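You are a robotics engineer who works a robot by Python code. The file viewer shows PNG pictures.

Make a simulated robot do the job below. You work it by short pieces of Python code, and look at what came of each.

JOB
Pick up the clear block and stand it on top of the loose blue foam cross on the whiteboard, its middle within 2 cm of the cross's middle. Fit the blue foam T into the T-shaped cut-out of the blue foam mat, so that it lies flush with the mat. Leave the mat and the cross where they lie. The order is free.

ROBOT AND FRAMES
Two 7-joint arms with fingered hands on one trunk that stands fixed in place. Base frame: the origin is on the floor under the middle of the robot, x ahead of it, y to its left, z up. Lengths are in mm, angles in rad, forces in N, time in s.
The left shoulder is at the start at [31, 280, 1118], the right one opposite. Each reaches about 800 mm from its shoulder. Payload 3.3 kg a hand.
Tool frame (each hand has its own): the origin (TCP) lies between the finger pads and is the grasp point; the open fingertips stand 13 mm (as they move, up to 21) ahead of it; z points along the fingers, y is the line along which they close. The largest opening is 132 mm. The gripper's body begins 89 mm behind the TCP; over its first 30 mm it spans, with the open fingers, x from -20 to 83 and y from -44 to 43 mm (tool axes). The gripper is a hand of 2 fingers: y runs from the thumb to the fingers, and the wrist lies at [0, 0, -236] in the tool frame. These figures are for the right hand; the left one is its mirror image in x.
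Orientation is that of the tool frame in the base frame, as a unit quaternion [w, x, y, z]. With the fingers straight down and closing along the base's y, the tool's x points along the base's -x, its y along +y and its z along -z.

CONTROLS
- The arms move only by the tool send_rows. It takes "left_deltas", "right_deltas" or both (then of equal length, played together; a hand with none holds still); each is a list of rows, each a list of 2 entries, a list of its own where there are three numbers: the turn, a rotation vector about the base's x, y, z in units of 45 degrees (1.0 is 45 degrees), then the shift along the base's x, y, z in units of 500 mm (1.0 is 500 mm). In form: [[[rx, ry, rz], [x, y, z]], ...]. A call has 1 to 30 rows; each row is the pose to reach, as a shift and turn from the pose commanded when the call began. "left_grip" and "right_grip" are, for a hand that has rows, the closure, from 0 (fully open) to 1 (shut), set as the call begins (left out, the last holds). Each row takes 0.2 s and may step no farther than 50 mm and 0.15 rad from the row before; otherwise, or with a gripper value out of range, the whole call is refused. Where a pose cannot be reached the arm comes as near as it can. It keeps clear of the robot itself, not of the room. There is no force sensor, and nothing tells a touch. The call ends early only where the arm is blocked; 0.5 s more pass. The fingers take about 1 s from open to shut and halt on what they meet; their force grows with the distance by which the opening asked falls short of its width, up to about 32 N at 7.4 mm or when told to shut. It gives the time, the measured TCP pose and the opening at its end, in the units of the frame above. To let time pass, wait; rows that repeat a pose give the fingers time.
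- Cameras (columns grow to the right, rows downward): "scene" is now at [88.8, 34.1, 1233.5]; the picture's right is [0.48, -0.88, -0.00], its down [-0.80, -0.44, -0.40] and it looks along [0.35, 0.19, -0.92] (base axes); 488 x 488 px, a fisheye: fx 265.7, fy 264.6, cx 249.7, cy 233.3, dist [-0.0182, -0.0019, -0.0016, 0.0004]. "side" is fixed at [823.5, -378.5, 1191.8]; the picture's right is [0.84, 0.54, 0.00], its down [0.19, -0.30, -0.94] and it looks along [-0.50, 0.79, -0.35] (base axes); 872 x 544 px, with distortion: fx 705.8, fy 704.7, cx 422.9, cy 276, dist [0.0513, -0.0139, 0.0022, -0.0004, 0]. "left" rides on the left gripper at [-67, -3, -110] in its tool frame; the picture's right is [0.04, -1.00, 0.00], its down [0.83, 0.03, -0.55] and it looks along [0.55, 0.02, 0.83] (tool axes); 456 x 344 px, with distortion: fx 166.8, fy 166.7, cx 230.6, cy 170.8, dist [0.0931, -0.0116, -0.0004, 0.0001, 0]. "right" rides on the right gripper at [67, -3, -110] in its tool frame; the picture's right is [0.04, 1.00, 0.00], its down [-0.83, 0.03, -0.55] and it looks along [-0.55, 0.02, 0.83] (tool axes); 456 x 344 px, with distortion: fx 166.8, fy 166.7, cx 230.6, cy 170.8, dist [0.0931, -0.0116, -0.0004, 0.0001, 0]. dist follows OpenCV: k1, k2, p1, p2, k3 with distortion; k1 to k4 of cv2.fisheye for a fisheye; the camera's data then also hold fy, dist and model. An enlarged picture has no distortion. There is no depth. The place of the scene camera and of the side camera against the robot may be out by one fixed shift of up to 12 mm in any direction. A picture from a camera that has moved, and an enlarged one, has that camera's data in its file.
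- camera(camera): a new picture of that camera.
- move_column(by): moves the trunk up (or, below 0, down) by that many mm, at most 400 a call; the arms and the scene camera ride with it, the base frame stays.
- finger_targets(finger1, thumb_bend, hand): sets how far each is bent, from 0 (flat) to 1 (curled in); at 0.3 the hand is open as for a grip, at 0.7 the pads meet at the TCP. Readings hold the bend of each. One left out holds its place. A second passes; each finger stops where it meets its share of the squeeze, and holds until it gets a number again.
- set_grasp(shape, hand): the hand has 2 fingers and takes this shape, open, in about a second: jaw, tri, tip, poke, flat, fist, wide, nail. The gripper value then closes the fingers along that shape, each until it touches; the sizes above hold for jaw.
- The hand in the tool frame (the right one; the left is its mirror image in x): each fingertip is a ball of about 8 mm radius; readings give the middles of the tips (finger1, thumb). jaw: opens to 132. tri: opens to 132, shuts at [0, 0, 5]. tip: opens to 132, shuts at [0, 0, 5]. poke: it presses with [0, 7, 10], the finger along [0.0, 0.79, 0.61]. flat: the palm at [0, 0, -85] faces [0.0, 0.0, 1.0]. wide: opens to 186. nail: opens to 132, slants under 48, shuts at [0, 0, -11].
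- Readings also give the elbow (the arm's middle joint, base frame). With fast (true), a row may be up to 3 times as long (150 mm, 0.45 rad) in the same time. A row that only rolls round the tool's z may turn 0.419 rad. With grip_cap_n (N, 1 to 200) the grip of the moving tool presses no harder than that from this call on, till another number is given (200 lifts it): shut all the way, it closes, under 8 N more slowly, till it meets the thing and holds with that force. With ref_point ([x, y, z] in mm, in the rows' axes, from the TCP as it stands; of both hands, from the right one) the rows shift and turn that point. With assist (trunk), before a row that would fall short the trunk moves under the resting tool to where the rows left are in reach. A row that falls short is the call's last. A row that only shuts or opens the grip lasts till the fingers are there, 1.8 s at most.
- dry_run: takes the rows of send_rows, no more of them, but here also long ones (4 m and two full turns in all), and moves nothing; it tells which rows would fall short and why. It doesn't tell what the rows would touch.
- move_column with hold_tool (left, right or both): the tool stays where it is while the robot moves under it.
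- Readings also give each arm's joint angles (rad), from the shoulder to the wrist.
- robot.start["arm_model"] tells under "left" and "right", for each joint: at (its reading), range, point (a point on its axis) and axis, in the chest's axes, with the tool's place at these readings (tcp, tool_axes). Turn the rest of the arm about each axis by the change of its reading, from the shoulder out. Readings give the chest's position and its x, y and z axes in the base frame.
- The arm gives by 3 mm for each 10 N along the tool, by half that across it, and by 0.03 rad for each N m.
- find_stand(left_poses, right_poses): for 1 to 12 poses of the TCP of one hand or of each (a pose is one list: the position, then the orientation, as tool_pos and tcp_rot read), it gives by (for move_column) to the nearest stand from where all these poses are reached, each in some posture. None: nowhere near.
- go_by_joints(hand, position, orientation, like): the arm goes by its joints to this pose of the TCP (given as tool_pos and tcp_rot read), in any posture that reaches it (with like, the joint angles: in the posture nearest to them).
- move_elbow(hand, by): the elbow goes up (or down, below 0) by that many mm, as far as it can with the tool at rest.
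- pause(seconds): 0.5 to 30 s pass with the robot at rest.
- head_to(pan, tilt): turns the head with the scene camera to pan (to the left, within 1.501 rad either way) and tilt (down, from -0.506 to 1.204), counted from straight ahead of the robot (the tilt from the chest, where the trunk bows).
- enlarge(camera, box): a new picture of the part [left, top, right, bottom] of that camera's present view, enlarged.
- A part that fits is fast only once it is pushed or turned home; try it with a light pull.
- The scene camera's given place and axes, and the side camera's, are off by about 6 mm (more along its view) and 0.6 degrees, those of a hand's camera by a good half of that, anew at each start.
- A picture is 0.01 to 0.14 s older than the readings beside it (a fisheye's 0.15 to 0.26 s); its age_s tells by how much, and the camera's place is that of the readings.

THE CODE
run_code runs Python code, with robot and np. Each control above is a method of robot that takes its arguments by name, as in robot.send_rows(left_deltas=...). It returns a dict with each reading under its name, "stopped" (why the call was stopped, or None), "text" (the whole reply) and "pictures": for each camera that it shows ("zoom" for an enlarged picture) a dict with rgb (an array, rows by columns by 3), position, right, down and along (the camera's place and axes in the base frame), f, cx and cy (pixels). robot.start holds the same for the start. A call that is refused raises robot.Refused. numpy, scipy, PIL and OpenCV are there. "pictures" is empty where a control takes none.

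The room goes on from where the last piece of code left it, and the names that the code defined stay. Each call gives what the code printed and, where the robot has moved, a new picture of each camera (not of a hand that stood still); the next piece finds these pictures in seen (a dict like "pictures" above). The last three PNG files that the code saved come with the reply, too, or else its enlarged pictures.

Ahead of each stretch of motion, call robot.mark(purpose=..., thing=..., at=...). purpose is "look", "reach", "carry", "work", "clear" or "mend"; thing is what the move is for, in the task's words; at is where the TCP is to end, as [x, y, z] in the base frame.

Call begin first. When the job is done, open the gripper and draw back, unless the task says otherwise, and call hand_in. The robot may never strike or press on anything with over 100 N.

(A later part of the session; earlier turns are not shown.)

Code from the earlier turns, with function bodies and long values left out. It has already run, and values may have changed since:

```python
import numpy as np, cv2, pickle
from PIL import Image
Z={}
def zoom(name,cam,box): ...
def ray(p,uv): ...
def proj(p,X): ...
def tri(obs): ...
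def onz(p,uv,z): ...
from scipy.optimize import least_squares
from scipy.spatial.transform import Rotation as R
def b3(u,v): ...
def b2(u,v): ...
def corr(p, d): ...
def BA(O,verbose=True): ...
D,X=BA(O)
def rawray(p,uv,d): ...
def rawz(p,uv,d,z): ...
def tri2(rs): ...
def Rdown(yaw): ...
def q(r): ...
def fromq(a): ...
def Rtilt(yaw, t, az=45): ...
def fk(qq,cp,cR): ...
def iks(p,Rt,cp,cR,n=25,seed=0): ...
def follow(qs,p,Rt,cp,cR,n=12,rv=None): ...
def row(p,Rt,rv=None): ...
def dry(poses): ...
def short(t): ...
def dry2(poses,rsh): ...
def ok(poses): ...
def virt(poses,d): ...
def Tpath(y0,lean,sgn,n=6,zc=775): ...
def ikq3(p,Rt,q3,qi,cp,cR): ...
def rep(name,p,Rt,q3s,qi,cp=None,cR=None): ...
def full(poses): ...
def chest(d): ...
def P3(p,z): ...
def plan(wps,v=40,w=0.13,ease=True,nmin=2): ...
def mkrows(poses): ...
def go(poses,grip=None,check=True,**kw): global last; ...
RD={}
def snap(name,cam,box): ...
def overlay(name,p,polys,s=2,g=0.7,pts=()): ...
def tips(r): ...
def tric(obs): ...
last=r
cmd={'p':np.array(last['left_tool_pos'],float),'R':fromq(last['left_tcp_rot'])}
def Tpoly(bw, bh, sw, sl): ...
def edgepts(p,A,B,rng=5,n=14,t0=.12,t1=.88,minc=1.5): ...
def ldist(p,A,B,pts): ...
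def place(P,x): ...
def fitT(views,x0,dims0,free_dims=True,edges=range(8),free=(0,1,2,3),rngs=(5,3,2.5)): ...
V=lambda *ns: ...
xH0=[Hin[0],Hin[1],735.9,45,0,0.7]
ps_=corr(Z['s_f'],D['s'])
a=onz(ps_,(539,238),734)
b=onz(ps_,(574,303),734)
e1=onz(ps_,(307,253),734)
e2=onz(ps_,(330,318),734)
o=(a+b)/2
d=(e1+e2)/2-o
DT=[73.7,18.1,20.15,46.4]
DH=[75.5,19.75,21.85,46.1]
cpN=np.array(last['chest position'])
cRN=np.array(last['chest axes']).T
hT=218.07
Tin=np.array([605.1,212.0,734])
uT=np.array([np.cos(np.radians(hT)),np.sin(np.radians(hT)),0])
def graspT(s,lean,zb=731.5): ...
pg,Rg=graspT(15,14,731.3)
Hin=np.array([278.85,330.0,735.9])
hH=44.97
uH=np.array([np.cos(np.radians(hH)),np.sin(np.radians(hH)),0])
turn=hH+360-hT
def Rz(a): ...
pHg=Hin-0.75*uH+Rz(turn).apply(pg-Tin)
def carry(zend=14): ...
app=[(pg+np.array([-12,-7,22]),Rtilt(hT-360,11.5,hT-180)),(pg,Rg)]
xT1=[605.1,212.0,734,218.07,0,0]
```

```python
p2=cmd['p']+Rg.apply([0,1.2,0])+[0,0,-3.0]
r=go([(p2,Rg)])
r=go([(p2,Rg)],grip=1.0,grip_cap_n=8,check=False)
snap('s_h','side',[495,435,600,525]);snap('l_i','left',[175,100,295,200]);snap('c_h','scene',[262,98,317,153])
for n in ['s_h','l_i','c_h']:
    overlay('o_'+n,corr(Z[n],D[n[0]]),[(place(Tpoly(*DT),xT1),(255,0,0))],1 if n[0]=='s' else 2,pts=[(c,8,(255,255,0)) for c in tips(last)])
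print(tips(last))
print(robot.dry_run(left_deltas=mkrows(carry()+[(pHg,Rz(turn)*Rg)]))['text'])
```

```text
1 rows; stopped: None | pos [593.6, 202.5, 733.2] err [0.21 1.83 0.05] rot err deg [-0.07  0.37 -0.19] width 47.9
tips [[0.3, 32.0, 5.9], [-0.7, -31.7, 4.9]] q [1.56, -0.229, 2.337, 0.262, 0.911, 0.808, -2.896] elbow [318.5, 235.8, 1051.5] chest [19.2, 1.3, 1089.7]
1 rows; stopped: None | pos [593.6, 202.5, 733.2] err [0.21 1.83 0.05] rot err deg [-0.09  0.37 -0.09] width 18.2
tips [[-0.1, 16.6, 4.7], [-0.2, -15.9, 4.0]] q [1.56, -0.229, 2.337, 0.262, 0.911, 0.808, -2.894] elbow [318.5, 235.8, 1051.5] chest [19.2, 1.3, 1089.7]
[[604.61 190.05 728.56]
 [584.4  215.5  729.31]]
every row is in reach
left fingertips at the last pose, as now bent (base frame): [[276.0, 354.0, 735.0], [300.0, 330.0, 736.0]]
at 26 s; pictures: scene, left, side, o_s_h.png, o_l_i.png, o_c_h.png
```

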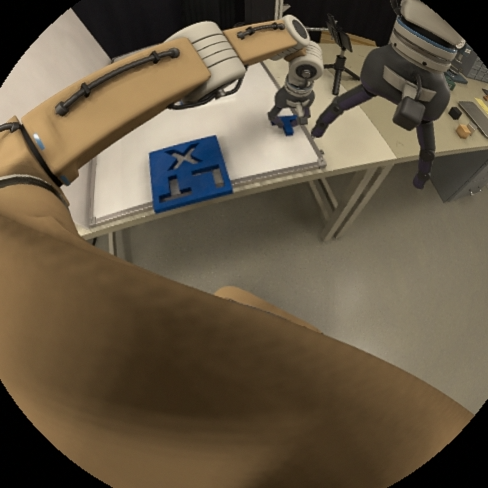

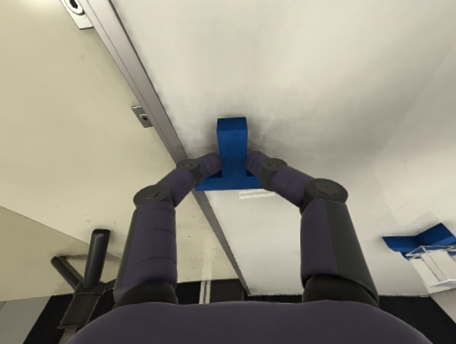

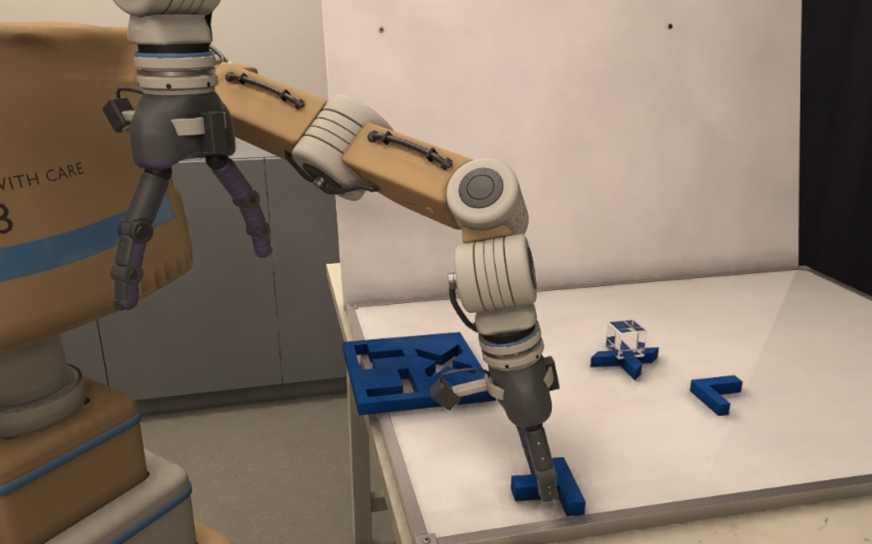

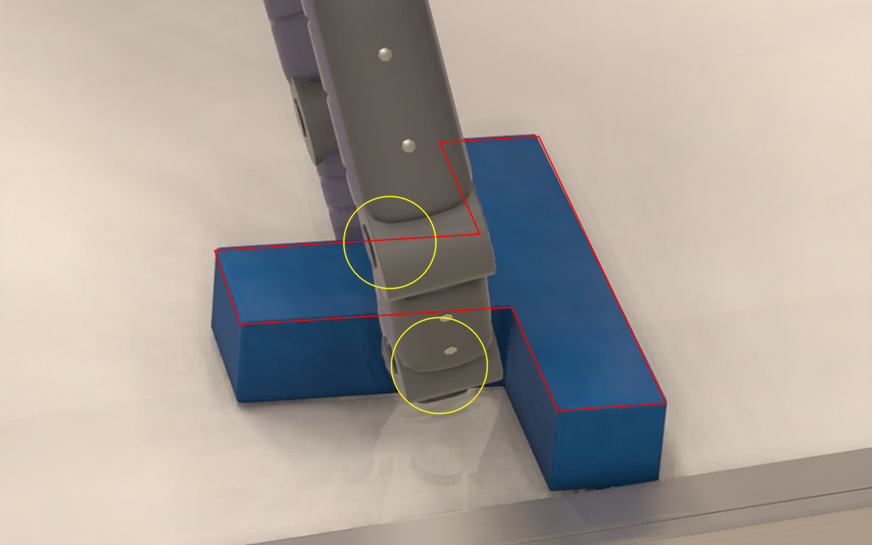

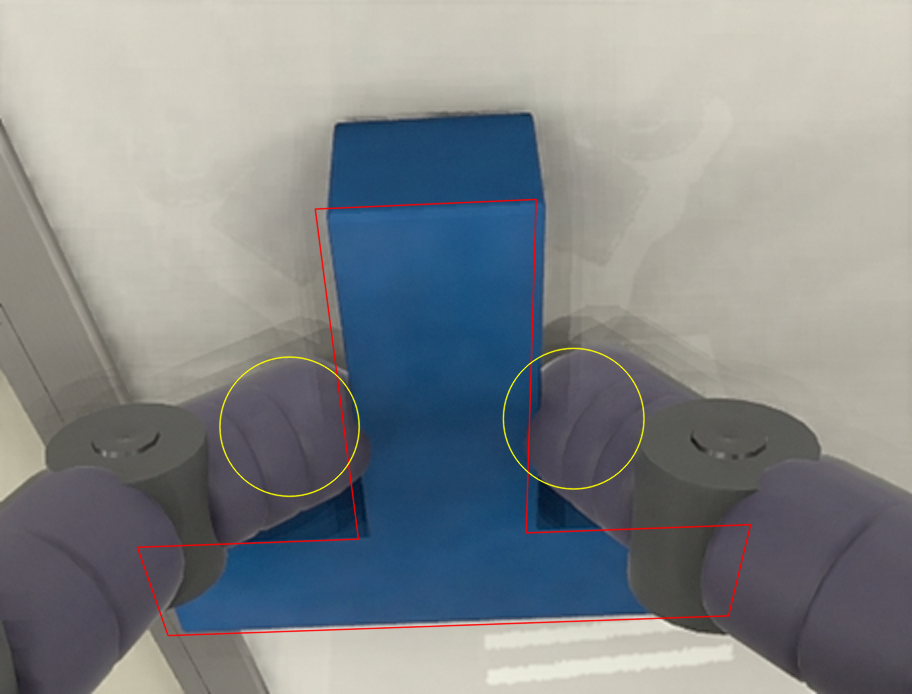

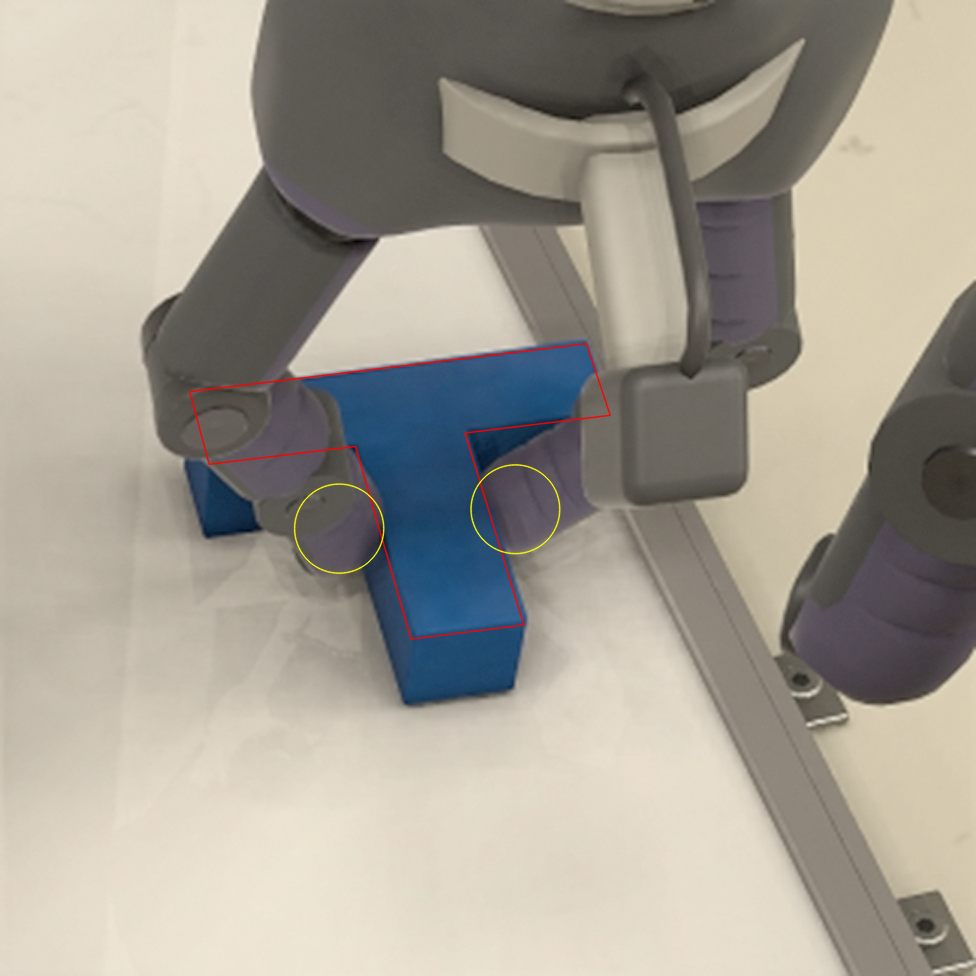

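```python
pHg=Hin-0.75*uH+Rz(turn).apply(p2-Tin);print(pHg)
wps=[(p2+[-3,2,22],Rz(2)*Rg),([556,275,778],Rz(40)*Rg),([490,345,787],Rz(85)*Rg),([395,365,786],Rz(135)*Rg),([312,349,776],Rz(turn-8)*Rg),(pHg+[0,0,24],Rz(turn)*Rg)]
ps=plan(wps,w=0.145);print(len(ps))
robot.mark(purpose="carry",thing="blue foam T",at=list(map(float,pHg+[0,0,10])))
r=go(ps)
snap('s_i','side',[338,305,438,390]);snap('l_j','left',[170,100,300,225]);snap('c_i','scene',[145,150,210,220])
for n in ['s_i','l_j','c_i']:
    overlay('o_'+n,corr(Z[n],D[n[0]]),[(place(Tpoly(*DH),[278.85,330,735.9,44.97,0,.7]),(255,0,0))],1 if n[0]=='s' else 2)
```

```text
[288.59 342.13 735.05]
25
25 rows; stopped: None | pos [288.8, 344.6, 760.5] err [0.21 2.47 1.45] rot err deg [-0.17  0.21 -0.32] width 18.6
tips [[-0.1, 16.6, 4.7], [-0.2, -15.9, 4.0]] q [1.997, -0.264, 2.183, 2.077, 1.11, 0.269, -0.92] elbow [306.6, 224.2, 1173.8] chest [19.3, 2.4, 1087.2]
at 32 s; pictures: scene, left, side, o_s_i.png, o_l_j.png, o_c_i.png
```

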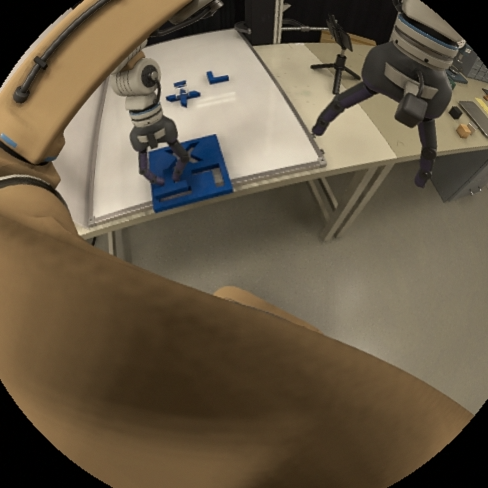

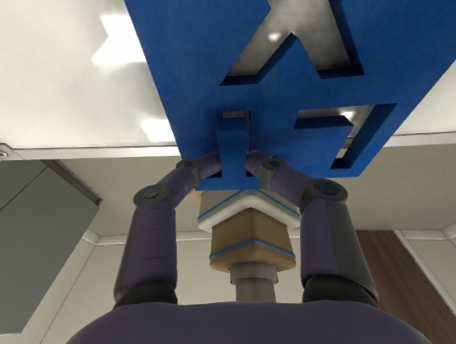

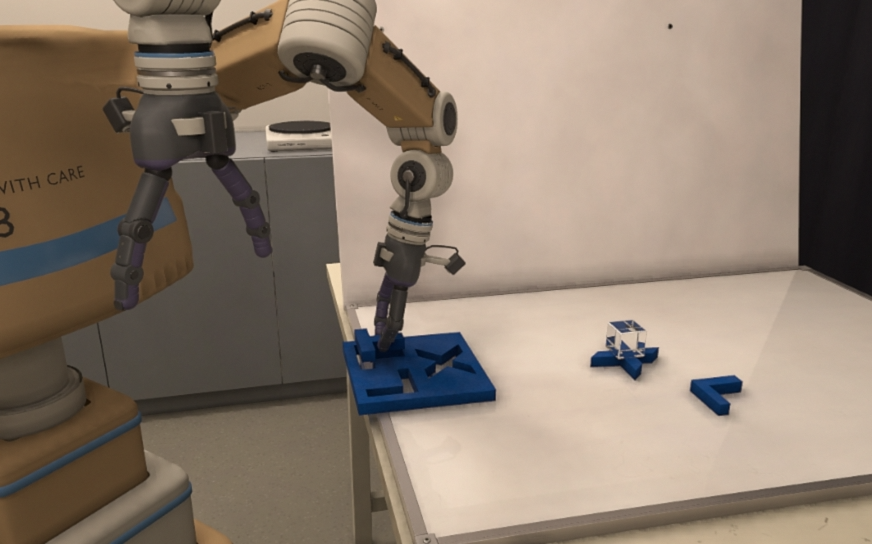

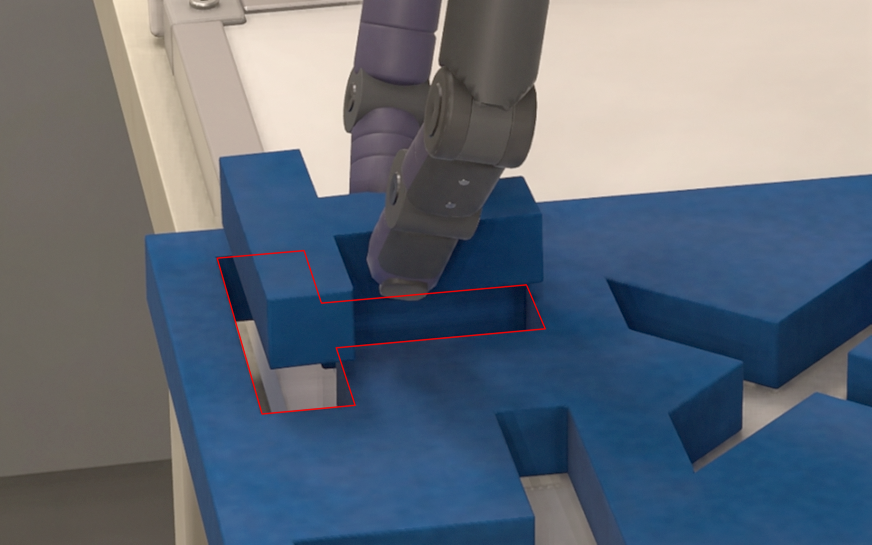

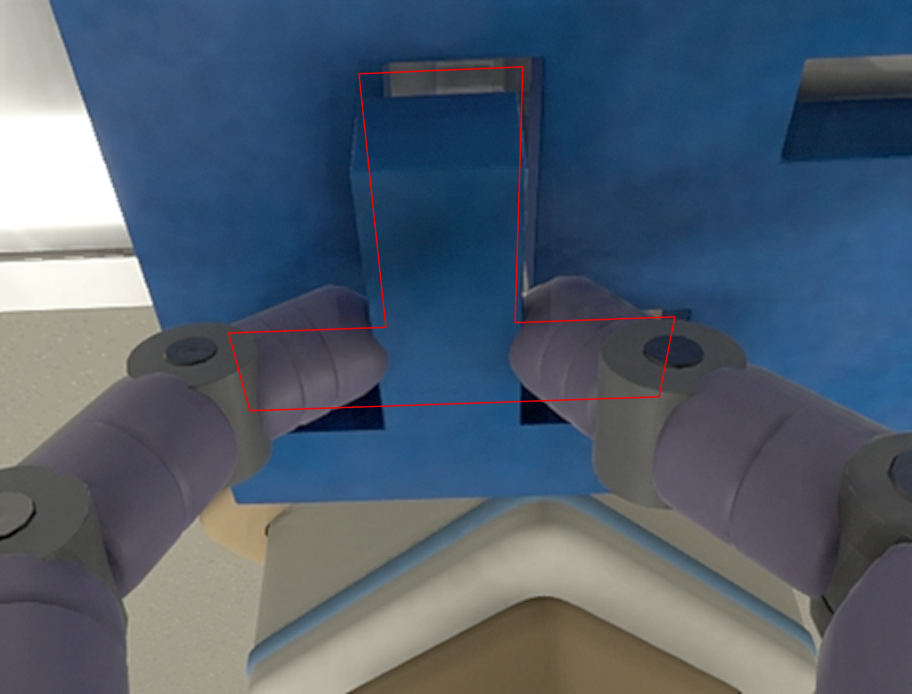

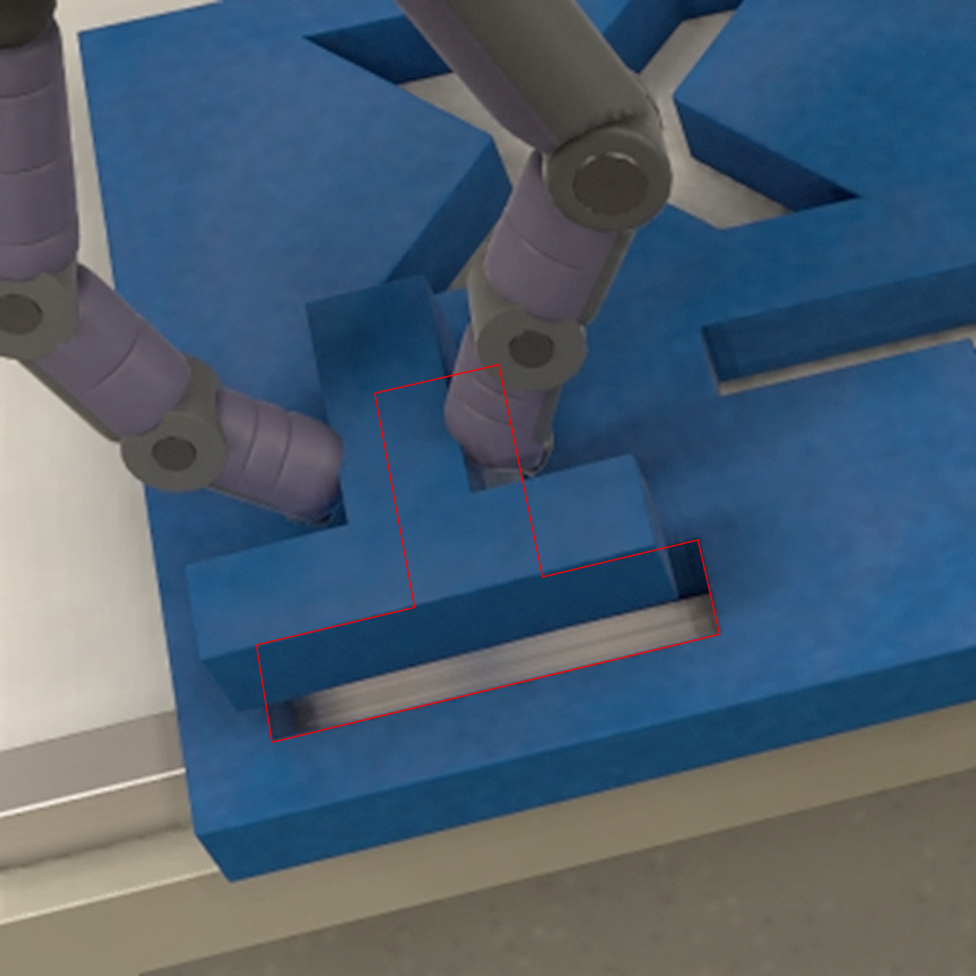

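```python
TH=16.3
TP=Tpoly(*DT);TB=TP+[0,0,-TH];T16=np.vstack([TP,TB])
xH=np.array([278.85,330,735.9,44.97,0,.7]);HW=place(Tpoly(*DH),xH)
obs={'s_i':{0:(219,157),7:(300,150),6:(317,197),1:(267,299),2:(352,292),3:(334,235),4:(541,213),5:(525,176),9:(270,367),10:(353,358),12:(543,281)},
'c_i':{k:b2(*v) for k,v in {0:(200,660),7:(184,567),6:(346,525),5:(305,303),4:(423,275),3:(470,491),2:(633,454),1:(655,548),8:(236,711),9:(677,598)}.items()}}
def f(x):
    W=place(T16,x);return np.concatenate([proj(corr(Z[n],D[n[0]]),W[k])-uv for n in obs for k,uv in obs[n].items()])
s=least_squares(f,[278,330,760,45,0,0]);xT=s.x;print(xT,np.abs(s.fun).max())
# mat reference edges measured in the unoccluded scene picture, on the mat's plane
nH=R.from_euler('xyz',[xH[4],xH[5],xH[3]],degrees=True).apply([0,0,1])
def onmat(p,uv):
    o,d=ray(p,uv);return o+d*((xH[:3]-o)@nH)/(d@nH)
def seg(A,B,t0=.12,t1=.88): return (np.array(A),np.array(B),t0,t1)
def anchor(p,segs,rng=4):
    # shift the principal point so that the fixed mat edges fit
    p=dict(p)
    for rg in (rng,2.5):
        E=[(A,B,edgepts(p,A,B,rg,t0=t0,t1=t1)) for A,B,t0,t1 in segs]
        def g(v):
            q_=dict(p);q_['cx']+=v[0];q_['cy']+=v[1];return np.concatenate([ldist(q_,A,B,e) for A,B,e in E])
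        s=least_squares(g,[0,0],loss='soft_l1',f_scale=.3);p['cx']+=s.x[0];p['cy']+=s.x[1]
    return p,float(np.median(np.abs(s.fun)))
def refline(p,A,B,t0=.1,t1=.9):
    e=edgepts(p,A,B,5,n=30,t0=t0,t1=t1);W=np.array([onmat(p,u) for u in e]);c=W.mean(0);d=np.linalg.svd(W-c)[2][0]
    return c+d*((A-c)@d),c+d*((B-c)@d)
Hsegs=[seg(HW[i],HW[(i+1)%8]) for i in range(8)]
pc,e=anchor(V('c_cutf')[0],Hsegs);ps0,e2=anchor(V('s_cut')[0],Hsegs);print(e,e2)
Lc=[onmat(V('c_mat')[0],b3(*u)) for u in [(797,748),(1150,668),(1235,958),(1128,985),(1065,764),(815,819)]]
Xc=[onmat(V('c_mat')[0],b3(*u)) for u in [(462,732),(605,701),(690,587),(817,652),(953,619),(768,518),(889,350),(757,380),(668,492),(535,429)]]
MA,MB,MD=[X[k] for k in 'ABD']
refs={'c':[seg(*refline(pc,MA,MB,.03,.5),.03,.5),seg(*refline(pc,MA,MD,.03,.6),.03,.2),seg(*refline(pc,Lc[0],Lc[1],.08,.5),.08,.5),seg(*refline(pc,Lc[5],Lc[0],.2,.8),.2,.8),seg(*refline(pc,Lc[4],Lc[5],.5,.9),.5,.9),seg(*refline(pc,Xc[3],Xc[4]))],
      's':[seg(*refline(ps0,MA,MB,.05,.6),.05,.6),seg(*refline(ps0,MA,MD,.02,.6),.01,.07),seg(*refline(ps0,Lc[5],Lc[0])),seg(*refline(ps0,Lc[0],Lc[1],.1,.7),.1,.7),seg(*refline(ps0,Lc[4],Lc[5],.2,.9),.2,.9),seg(*refline(ps0,Xc[0],Xc[1]))]}
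EV={'s':[(0,1),(1,2),(2,3),(4,5),(6,7),(7,0),(9,10),(1,9),(4,12),(0,8),(3,4,.6,.92),(5,6,.05,.15),(11,12,.6,.92),(8,9)],
    'c':[(0,1),(2,3),(3,4,.7,.92),(4,5),(5,6,.1,.55),(6,7,.3,.9),(7,0),(8,9),(1,2),(0,8)]}
def fit6(names,x0,EV=EV,free=(0,1,2,3,4,5),rngs=(4,3,2.5)):
    P={}
    for n in names:
        P[n],e=anchor(V(n)[0],refs[n[0]]);print(n,'anchor',round(P[n]['cx']-Z[n]['cx'],2),round(P[n]['cy']-Z[n]['cy'],2),round(e,2))
    x=np.array(x0,float);free=list(free)
    for rg in rngs:
        W=place(T16,x);E=[(P[n],e[0],e[1],edgepts(P[n],W[e[0]],W[e[1]],rg,t0=e[2] if len(e)>2 else .12,t1=e[3] if len(e)>2 else .88,minc=0.8)) for n in names for e in EV[n[0]]]
        def g(v):
            xx=x.copy();xx[free]=v;W=place(T16,xx);return np.concatenate([ldist(p,W[i],W[j],e)*(1 if p['f']<2500 else .6) for p,i,j,e in E])
        s=least_squares(g,x[free],loss='soft_l1',f_scale=.3);x[free]=s.x
    print('fit',x,'med',round(float(np.median(np.abs(s.fun))),2))
    return x,P
def rel(x):
    RH=R.from_euler('xyz',[xH[4],xH[5],xH[3]],degrees=True)
    return RH.inv().apply(place(T16,x)-xH[:3])
xT,P=fit6(['s_i','c_i'],xT)
print(rel(xT)[8:]);print(Tpoly(*DH))
W=place(T16,xT)
for n in P: overlay('o_'+n,P[n],[(W[:8],(0,255,0)),(W[8:],(255,255,0))]+[([a+(b-a)*t0,a+(b-a)*t1],(255,0,0)) for a,b,t0,t1 in refs[n[0]]],2)
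```

```text
[276.27 333.5  760.12  45.49  -0.55  -0.21] 3.2224939010695834
0.09478371372248923 0.38485374723957105
s_i anchor -0.92 -0.25 0.17
c_i anchor 0.24 -0.25 0.09
fit [276.36 333.44 760.4   45.79   0.54   0.23] med 0.41
[[-18.13  40.93   8.4 ]
 [-17.07 -32.76   7.72]
 [  1.03 -32.5    7.87]
 [  0.64  -5.73   8.12]
 [ 47.04  -5.07   8.49]
 [ 46.75  15.08   8.68]
 [  0.36  14.42   8.3 ]
 [ -0.03  41.19   8.55]]
[[-19.75  37.75   0.  ]
 [-19.75 -37.75   0.  ]
 [  0.   -37.75   0.  ]
 [  0.   -10.93   0.  ]
 [ 46.1  -10.93   0.  ]
 [ 46.1   10.93   0.  ]
 [  0.    10.93   0.  ]
 [  0.    37.75   0.  ]]
at 32 s; pictures: o_s_i.png, o_c_i.png
```

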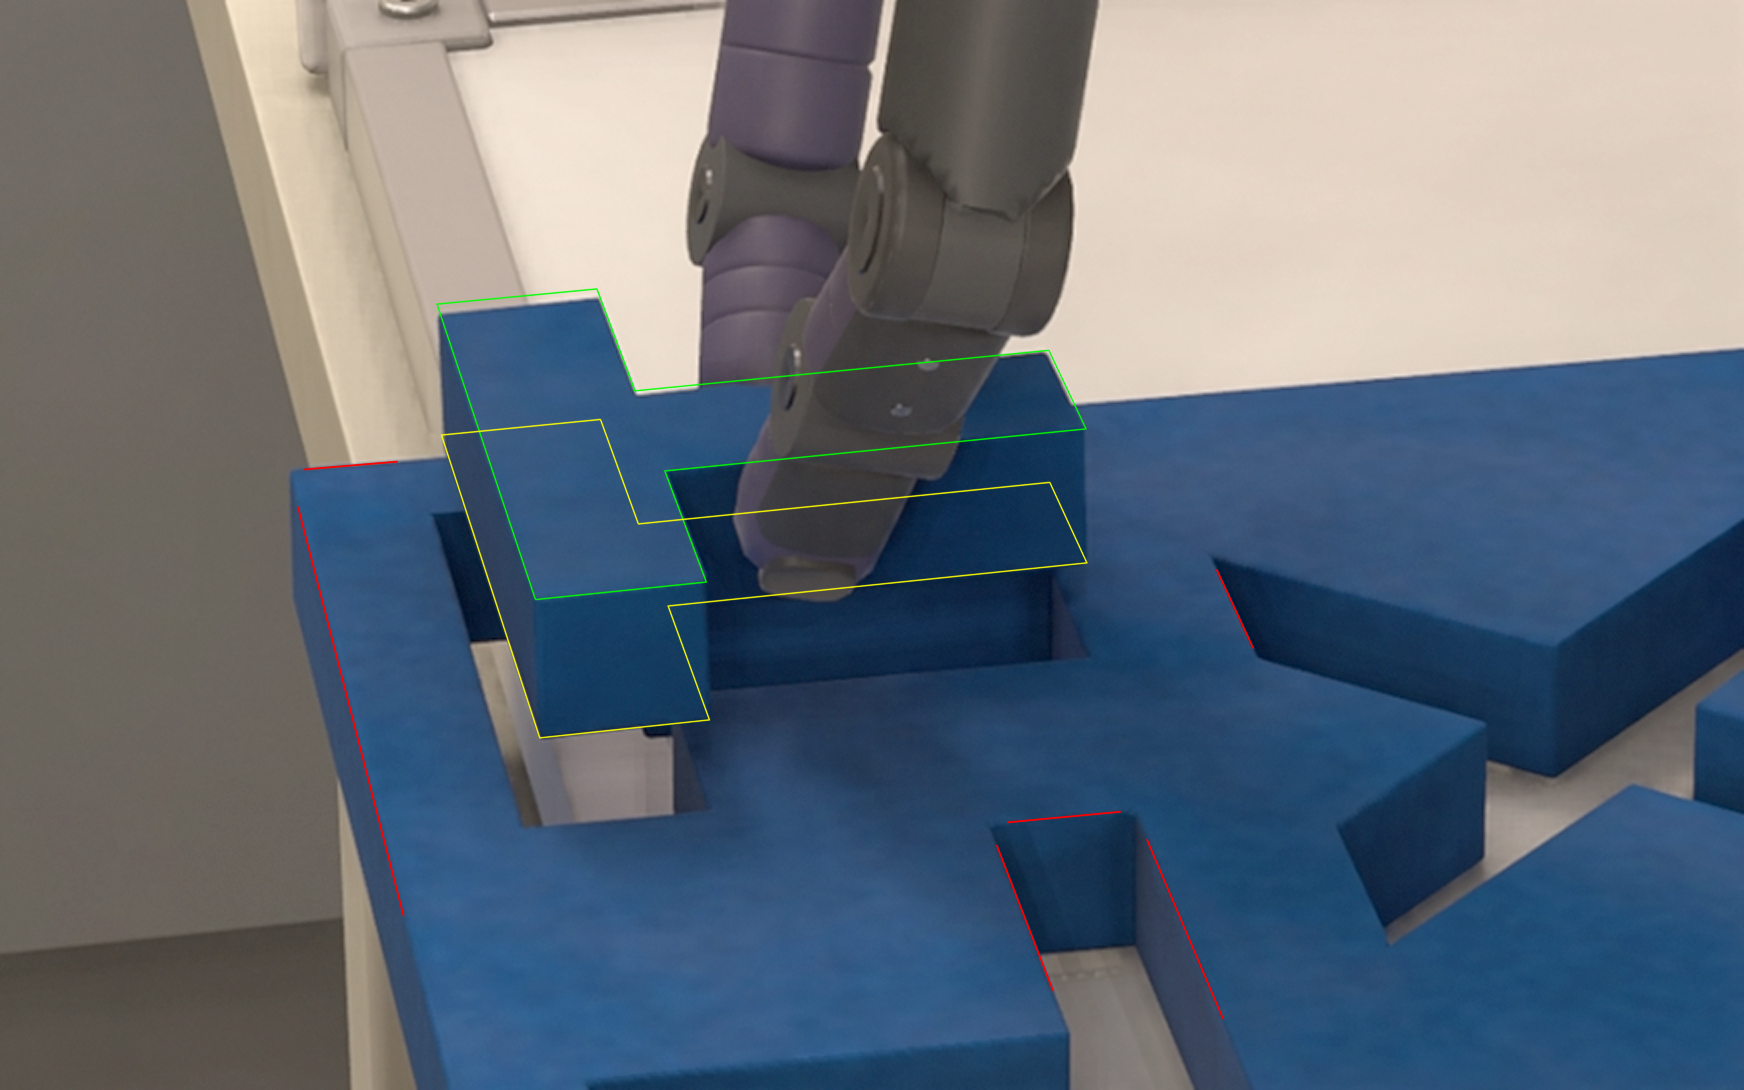

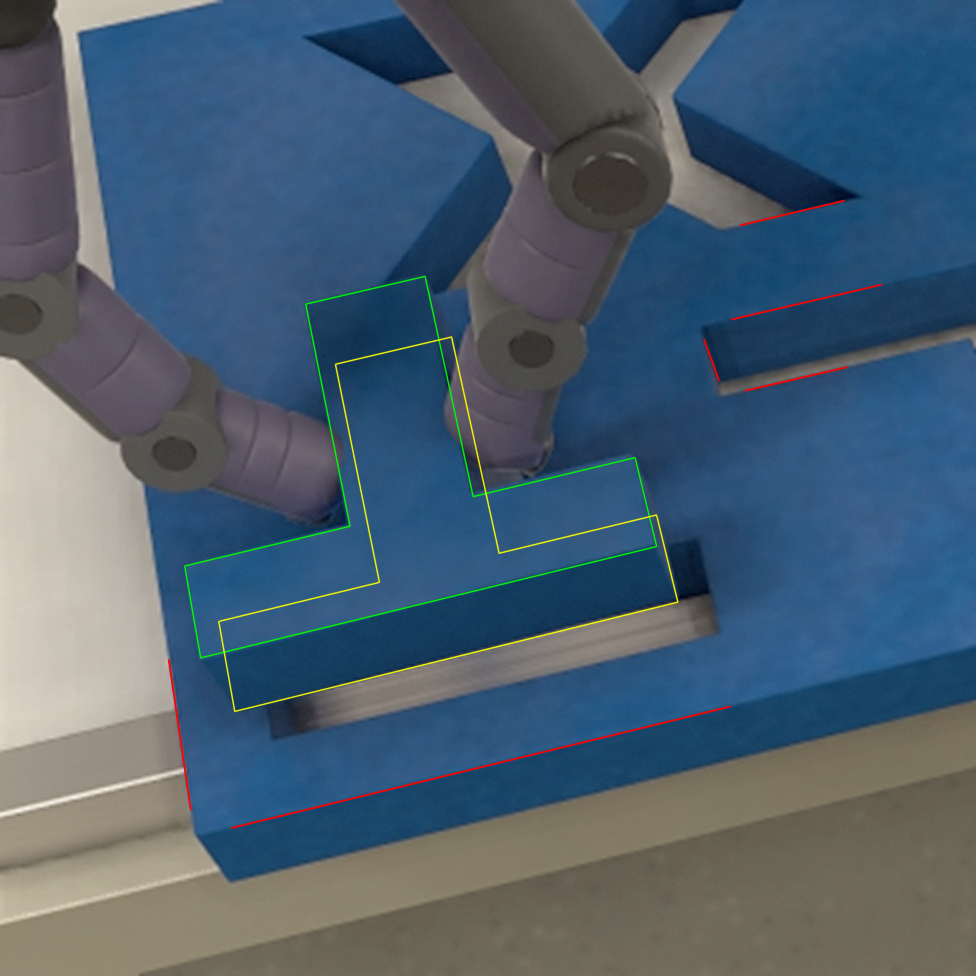

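```python
def fitfree(views,x,poly,rngs=(4,2.5),edges=range(8)):
    # per-edge offsets in mm (positive = outward from nominal)
    W=place(poly,x);out=[]
    for p in views:
        o=[]
        for i in edges:
            e=edgepts(p,W[i],W[(i+1)%8],3.5,n=20)
            if len(e)<5:o.append(np.nan);continue
            Wp=np.array([onz(p,u,x[2]) for u in e]);d=W[(i+1)%8]-W[i];d/=np.linalg.norm(d);nn=np.array([d[1],-d[0],0])
            o.append(np.median((Wp-W[i])@nn))
        out.append(o)
    return np.array(out)
print(fitfree(V('s_T','c_T','c_T2','r_T'),[550.1,188.7,734,223.07,0,0],TP))
print(fitfree(V('s_f','c_f'),[605.1,212.0,734,218.07,0,0],TP))
print(fitfree(V('s_cut','c_cut','c_mat2','c_cutf','r_mat'),xH,Tpoly(*DH)))
def report(x,P,EV=EV):
    W=place(T16,x)
    for n in P:
        print(n,[(e[:2],(lambda r_:(round(float(np.median(r_)),1),len(r_)) if len(r_) else None)(ldist(P[n],W[e[0]],W[e[1]],edgepts(P[n],W[e[0]],W[e[1]],4,t0=e[2] if len(e)>2 else .12,t1=e[3] if len(e)>2 else .88,minc=.8)))) for e in EV[n[0]]])
x1=np.array([276.27,333.5,760.12,45.49,-0.55,-0.21]);report(x1,P)
x2,P=fit6(['s_i','c_i'],x1,rngs=(2.5,2.5,2));report(x2,P);print(rel(x2)[8:])
for n in ['s_i','c_i']:
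    a=Z[n]['rgb'].astype(float);b=np.clip((a[...,2]-25)/110,0,1)*255
    im=cv2.resize(b.astype(np.uint8),None,fx=2,fy=2,interpolation=cv2.INTER_CUBIC);im=np.dstack([im]*3).copy()
    for w_ in place(T16,x2):
        uv=(proj(P[n],w_)+.5)*2-.5;cv2.circle(im,tuple(np.round(uv*16).astype(int)),32,(255,0,0),-1,cv2.LINE_AA,4)
    Image.fromarray(im[200:950,300:1250] if n[0]=='s' else im[200:850,120:800]).save('o_'+n+'.png')
```

```text
[[-0.05 -0.01  0.13  0.13 -0.06 -0.24  0.12  0.17]
 [ 0.31  0.09 -0.3   0.04 -0.19 -0.06 -0.26 -0.07]
 [ 0.03  0.08  0.01 -0.    0.29 -0.03  0.03  0.01]
 [ 0.05  0.1   0.02  1.29  0.3   0.35  0.17  0.42]]
[[-0.04  0.04  0.14  0.12 -0.03 -0.18  0.06  0.22]
 [ 0.24 -0.79 -0.21  0.1   0.02  0.09 -0.28  0.04]]
[[ 0.02 -0.07 -0.05  0.49 -0.35 -0.2  -0.18  0.77]
 [-0.26  0.06  0.13  0.07 -0.3  -0.08  0.06  0.01]
 [-0.07 -0.13 -0.02 -0.03 -0.57  0.07 -0.13  0.23]
 [-0.15  0.04  0.03  0.13 -0.47 -0.12 -0.07 -0.01]
 [ 0.12  0.44 -0.06  0.6  -0.3  -0.35 -0.08 -0.01]]
s_i [((0, 1), (0.3, 13)), ((1, 2), (2.2, 14)), ((2, 3), (1.4, 14)), ((4, 5), (-1.4, 13)), ((6, 7), (0.1, 14)), ((7, 0), (-0.9, 14)), ((9, 10), (1.4, 14)), ((1, 9), (0.1, 13)), ((4, 12), (0.7, 14)), ((0, 8), (0.3, 14)), ((3, 4), (-0.0, 10)), ((5, 6), (0.1, 11)), ((11, 12), (0.2, 14)), ((8, 9), (0.7, 14))]
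c_i [((0, 1), (-0.9, 14)), ((2, 3), (2.2, 14)), ((3, 4), (0.1, 14)), ((4, 5), (0.7, 13)), ((5, 6), (1.0, 14)), ((6, 7), (1.8, 14)), ((7, 0), (0.4, 14)), ((8, 9), (-0.8, 14)), ((1, 2), (0.3, 14)), ((0, 8), (-0.3, 14))]
s_i anchor -0.92 -0.25 0.17
c_i anchor 0.24 -0.25 0.09
fit [276.35 333.46 760.37  45.73   0.5    0.15] med 0.39
s_i [((0, 1), (0.8, 13)), ((1, 2), (0.5, 14)), ((2, 3), (1.0, 14)), ((4, 5), (-1.5, 14)), ((6, 7), (-0.5, 14)), ((7, 0), None), ((9, 10), (0.2, 13)), ((1, 9), (0.8, 12)), ((4, 12), (0.7, 14)), ((0, 8), (-0.4, 14)), ((3, 4), (-0.6, 13)), ((5, 6), (-0.8, 12)), ((11, 12), (0.4, 14)), ((8, 9), (0.7, 14))]
c_i [((0, 1), (-0.1, 14)), ((2, 3), (2.3, 14)), ((3, 4), (0.2, 14)), ((4, 5), (0.6, 13)), ((5, 6), (0.6, 14)), ((6, 7), (0.6, 14)), ((7, 0), (0.0, 14)), ((8, 9), (-0.3, 14)), ((1, 2), (-0.2, 14)), ((0, 8), (-0.4, 14))]
[[-18.06  40.96   8.32]
 [-17.07 -32.73   7.69]
 [  1.03 -32.49   7.86]
 [  0.67  -5.72   8.09]
 [ 47.06  -5.1    8.53]
 [ 46.79  15.05   8.71]
 [  0.4   14.43   8.26]
 [  0.04  41.2    8.49]]
at 32 s; pictures: o_s_i.png, o_c_i.png
```

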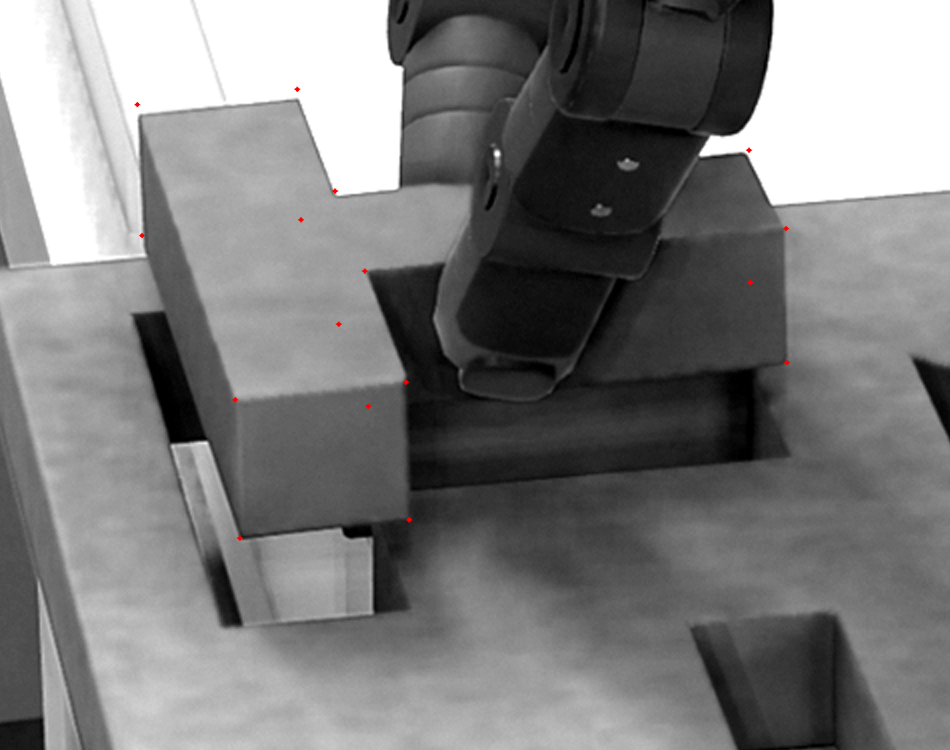

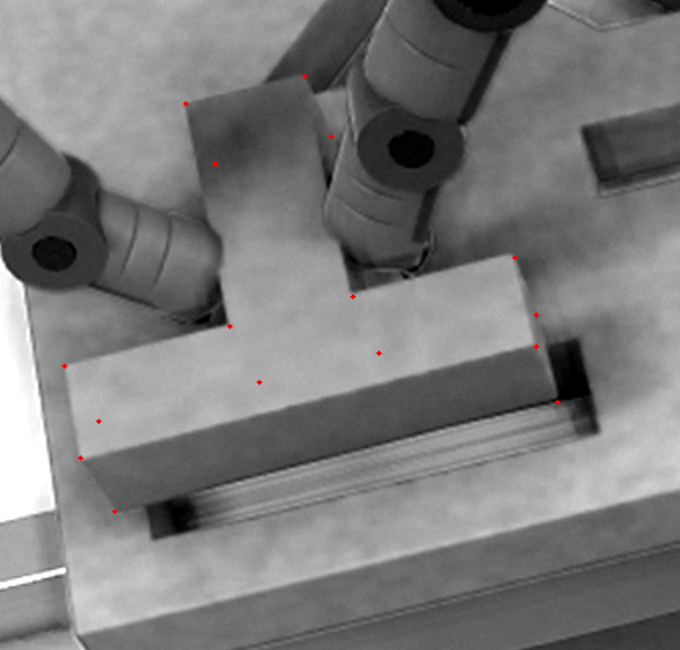

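```python
def fit6(names,x0,EV=EV,rngs=(4,4,3),verbose=True):
    P={}
    for n in names:
        P[n],e=anchor(V(n)[0],refs[n[0]])
        if verbose: print(n,'anchor',round(P[n]['cx']-Z[n]['cx'],2),round(P[n]['cy']-Z[n]['cy'],2),round(e,2))
    x=np.array(x0,float)
    for rg in rngs:
        W=place(T16,x);E=[(P[n],e[0],e[1],edgepts(P[n],W[e[0]],W[e[1]],rg+(1.5 if n[0]=='s' else 0),t0=e[2] if len(e)>2 else .12,t1=e[3] if len(e)>2 else .88,minc=0.8)) for n in names for e in EV[n[0]]]
        def g(v):
            W=place(T16,v);return np.concatenate([ldist(p,W[i],W[j],e)*(1 if p['f']<2500 else .75) for p,i,j,e in E])
        s=least_squares(g,x,loss='soft_l1',f_scale=1.0);x=s.x
    print('fit',x,'med',round(float(np.median(np.abs(s.fun))),2))
    return x,P
x3,P=fit6(['s_i','c_i'],x1);report(x3,P);print(rel(x3)[8:])
def correct(x,zgap,roll=True):
    # new commanded pose that puts the T centred over the cut-out with its bottom zgap above the mat
    RTn=R.from_euler('xyz',[x[4],x[5],x[3]],degrees=True);RH=R.from_euler('xyz',[xH[4],xH[5],xH[3]],degrees=True)
    RG_=RH if roll else R.from_euler('xyz',[x[4],x[5],xH[3]],degrees=True)
    dR=RG_*RTn.inv();bot=x[:3]+RTn.apply([0,0,-TH]);tb=xH[:3]+RH.apply([-0.7,0,zgap])
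    return tb+dR.apply(cmd['p']-bot),dR*cmd['R']
pn,Rn=correct(x3,2.2);print(pn-cmd['p'],np.degrees((Rn*cmd['R'].inv()).as_rotvec()))
```

```text
s_i anchor -0.92 -0.25 0.17
c_i anchor 0.24 -0.25 0.09
fit [276.39 333.51 760.13  45.74  -0.16  -0.06] med 0.56
s_i [((0, 1), (0.7, 13)), ((1, 2), (1.1, 14)), ((2, 3), (0.7, 14)), ((4, 5), (-1.6, 14)), ((6, 7), (-0.1, 14)), ((7, 0), (-1.9, 14)), ((9, 10), (0.5, 14)), ((1, 9), (1.2, 12)), ((4, 12), (1.1, 14)), ((0, 8), (-0.0, 14)), ((3, 4), (-0.5, 13)), ((5, 6), (-0.0, 12)), ((11, 12), (0.0, 14)), ((8, 9), (0.9, 14))]
c_i [((0, 1), (-0.6, 14)), ((2, 3), (2.0, 14)), ((3, 4), (0.2, 14)), ((4, 5), (0.6, 13)), ((5, 6), (0.7, 14)), ((6, 7), (1.5, 14)), ((7, 0), (0.6, 14)), ((8, 9), (-0.5, 14)), ((1, 2), (-0.1, 14)), ((0, 8), (-0.2, 14))]
[[-17.93  40.78   7.59]
 [-16.94 -32.91   7.81]
 [  1.16 -32.67   8.05]
 [  0.8   -5.9    7.97]
 [ 47.19  -5.27   8.59]
 [ 46.92  14.88   8.53]
 [  0.53  14.25   7.91]
 [  0.17  41.02   7.83]]
[ 2.23 -4.02 -5.93] [-0.43  0.65 -0.77]
at 32 s; pictures: none, as the robot has not moved
```

```python
xprev=x3.copy();Rprev=cmd['R'];pprev=cmd['p'].copy()
r=go([(pn+[0,0,2],Rn),(pn,Rn)])
snap('s_j','side',[338,315,428,385]);snap('l_k','left',[185,100,285,200]);snap('c_j','scene',[148,158,208,218])
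x0=np.array([278.35,329.5,735.9+2.2+16.3,44.97,0,.7])
x4,P=fit6(['s_j','c_j'],x0,rngs=(6,4,3));report(x4,P);print(rel(x4)[8:])
def show(P,x,extra=()):
    for n in P:
        a=Z[n]['rgb'].astype(float);b=np.clip((a[...,2]-15)/125,0,1)*255;sc=1.5 if n[0]=='s' else 2
        im=cv2.resize(b.astype(np.uint8),None,fx=sc,fy=sc,interpolation=cv2.INTER_CUBIC);im=np.dstack([im]*3).copy()
        for pts,col in((place(T16,x),(255,0,0)),(HW,(0,255,0))):
            for w_ in pts:
                uv=(proj(P[n],w_)+.5)*sc-.5;cv2.circle(im,tuple(np.round(uv*16).astype(int)),28,col,-1,cv2.LINE_AA,4)
        Image.fromarray(im).save('o_'+n+'.png')
    for n in extra:
        a=Z[n]['rgb'].astype(float);b=np.clip((a[...,2]-15)/125,0,1)*255
        Image.fromarray(cv2.resize(b.astype(np.uint8),None,fx=2.5,fy=2.5,interpolation=cv2.INTER_CUBIC)).save('o_'+n+'.png')
show(P,x4,['l_k'])
```

```text
2 rows; stopped: None | pos [289.8, 338.3, 753.7] err [-1.01  0.19  0.58] rot err deg [0.   0.05 0.07] width 18.6
tips [[-0.1, 16.6, 4.7], [-0.2, -15.9, 4.0]] q [1.981, -0.269, 2.199, 2.053, 1.11, 0.267, -0.899] elbow [309.4, 222.0, 1169.1] chest [19.2, 2.5, 1087.2]
s_j anchor -0.89 -0.1 0.18
c_j anchor 0.02 0.03 0.09
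fit [279.16 327.43 755.04  45.1   -0.14   0.15] med 0.53
s_j [((0, 1), (-0.2, 14)), ((1, 2), (0.7, 14)), ((2, 3), (1.8, 14)), ((4, 5), (-1.8, 14)), ((6, 7), (0.5, 14)), ((7, 0), (-1.1, 14)), ((9, 10), (-0.0, 14)), ((1, 9), (0.5, 13)), ((4, 12), (1.2, 14)), ((0, 8), (0.2, 14)), ((3, 4), (-0.5, 11)), ((5, 6), (0.0, 12)), ((11, 12), (-0.1, 14)), ((8, 9), (0.3, 14))]
c_j [((0, 1), (-3.2, 6)), ((2, 3), None), ((3, 4), (0.4, 12)), ((4, 5), (2.4, 14)), ((5, 6), (0.6, 13)), ((6, 7), None), ((7, 0), (0.9, 14)), ((8, 9), (-3.0, 14)), ((1, 2), (0.1, 12)), ((0, 8), (-0.5, 11))]
[[-19.85  34.73   2.55]
 [-19.69 -38.97   2.74]
 [ -1.59 -38.93   2.91]
 [ -1.65 -12.15   2.84]
 [ 44.75 -12.05   3.29]
 [ 44.7    8.1    3.24]
 [ -1.7    8.     2.79]
 [ -1.76  34.77   2.73]]
at 33 s; pictures: scene, left, side, o_s_j.png, o_c_j.png, o_l_k.png
```

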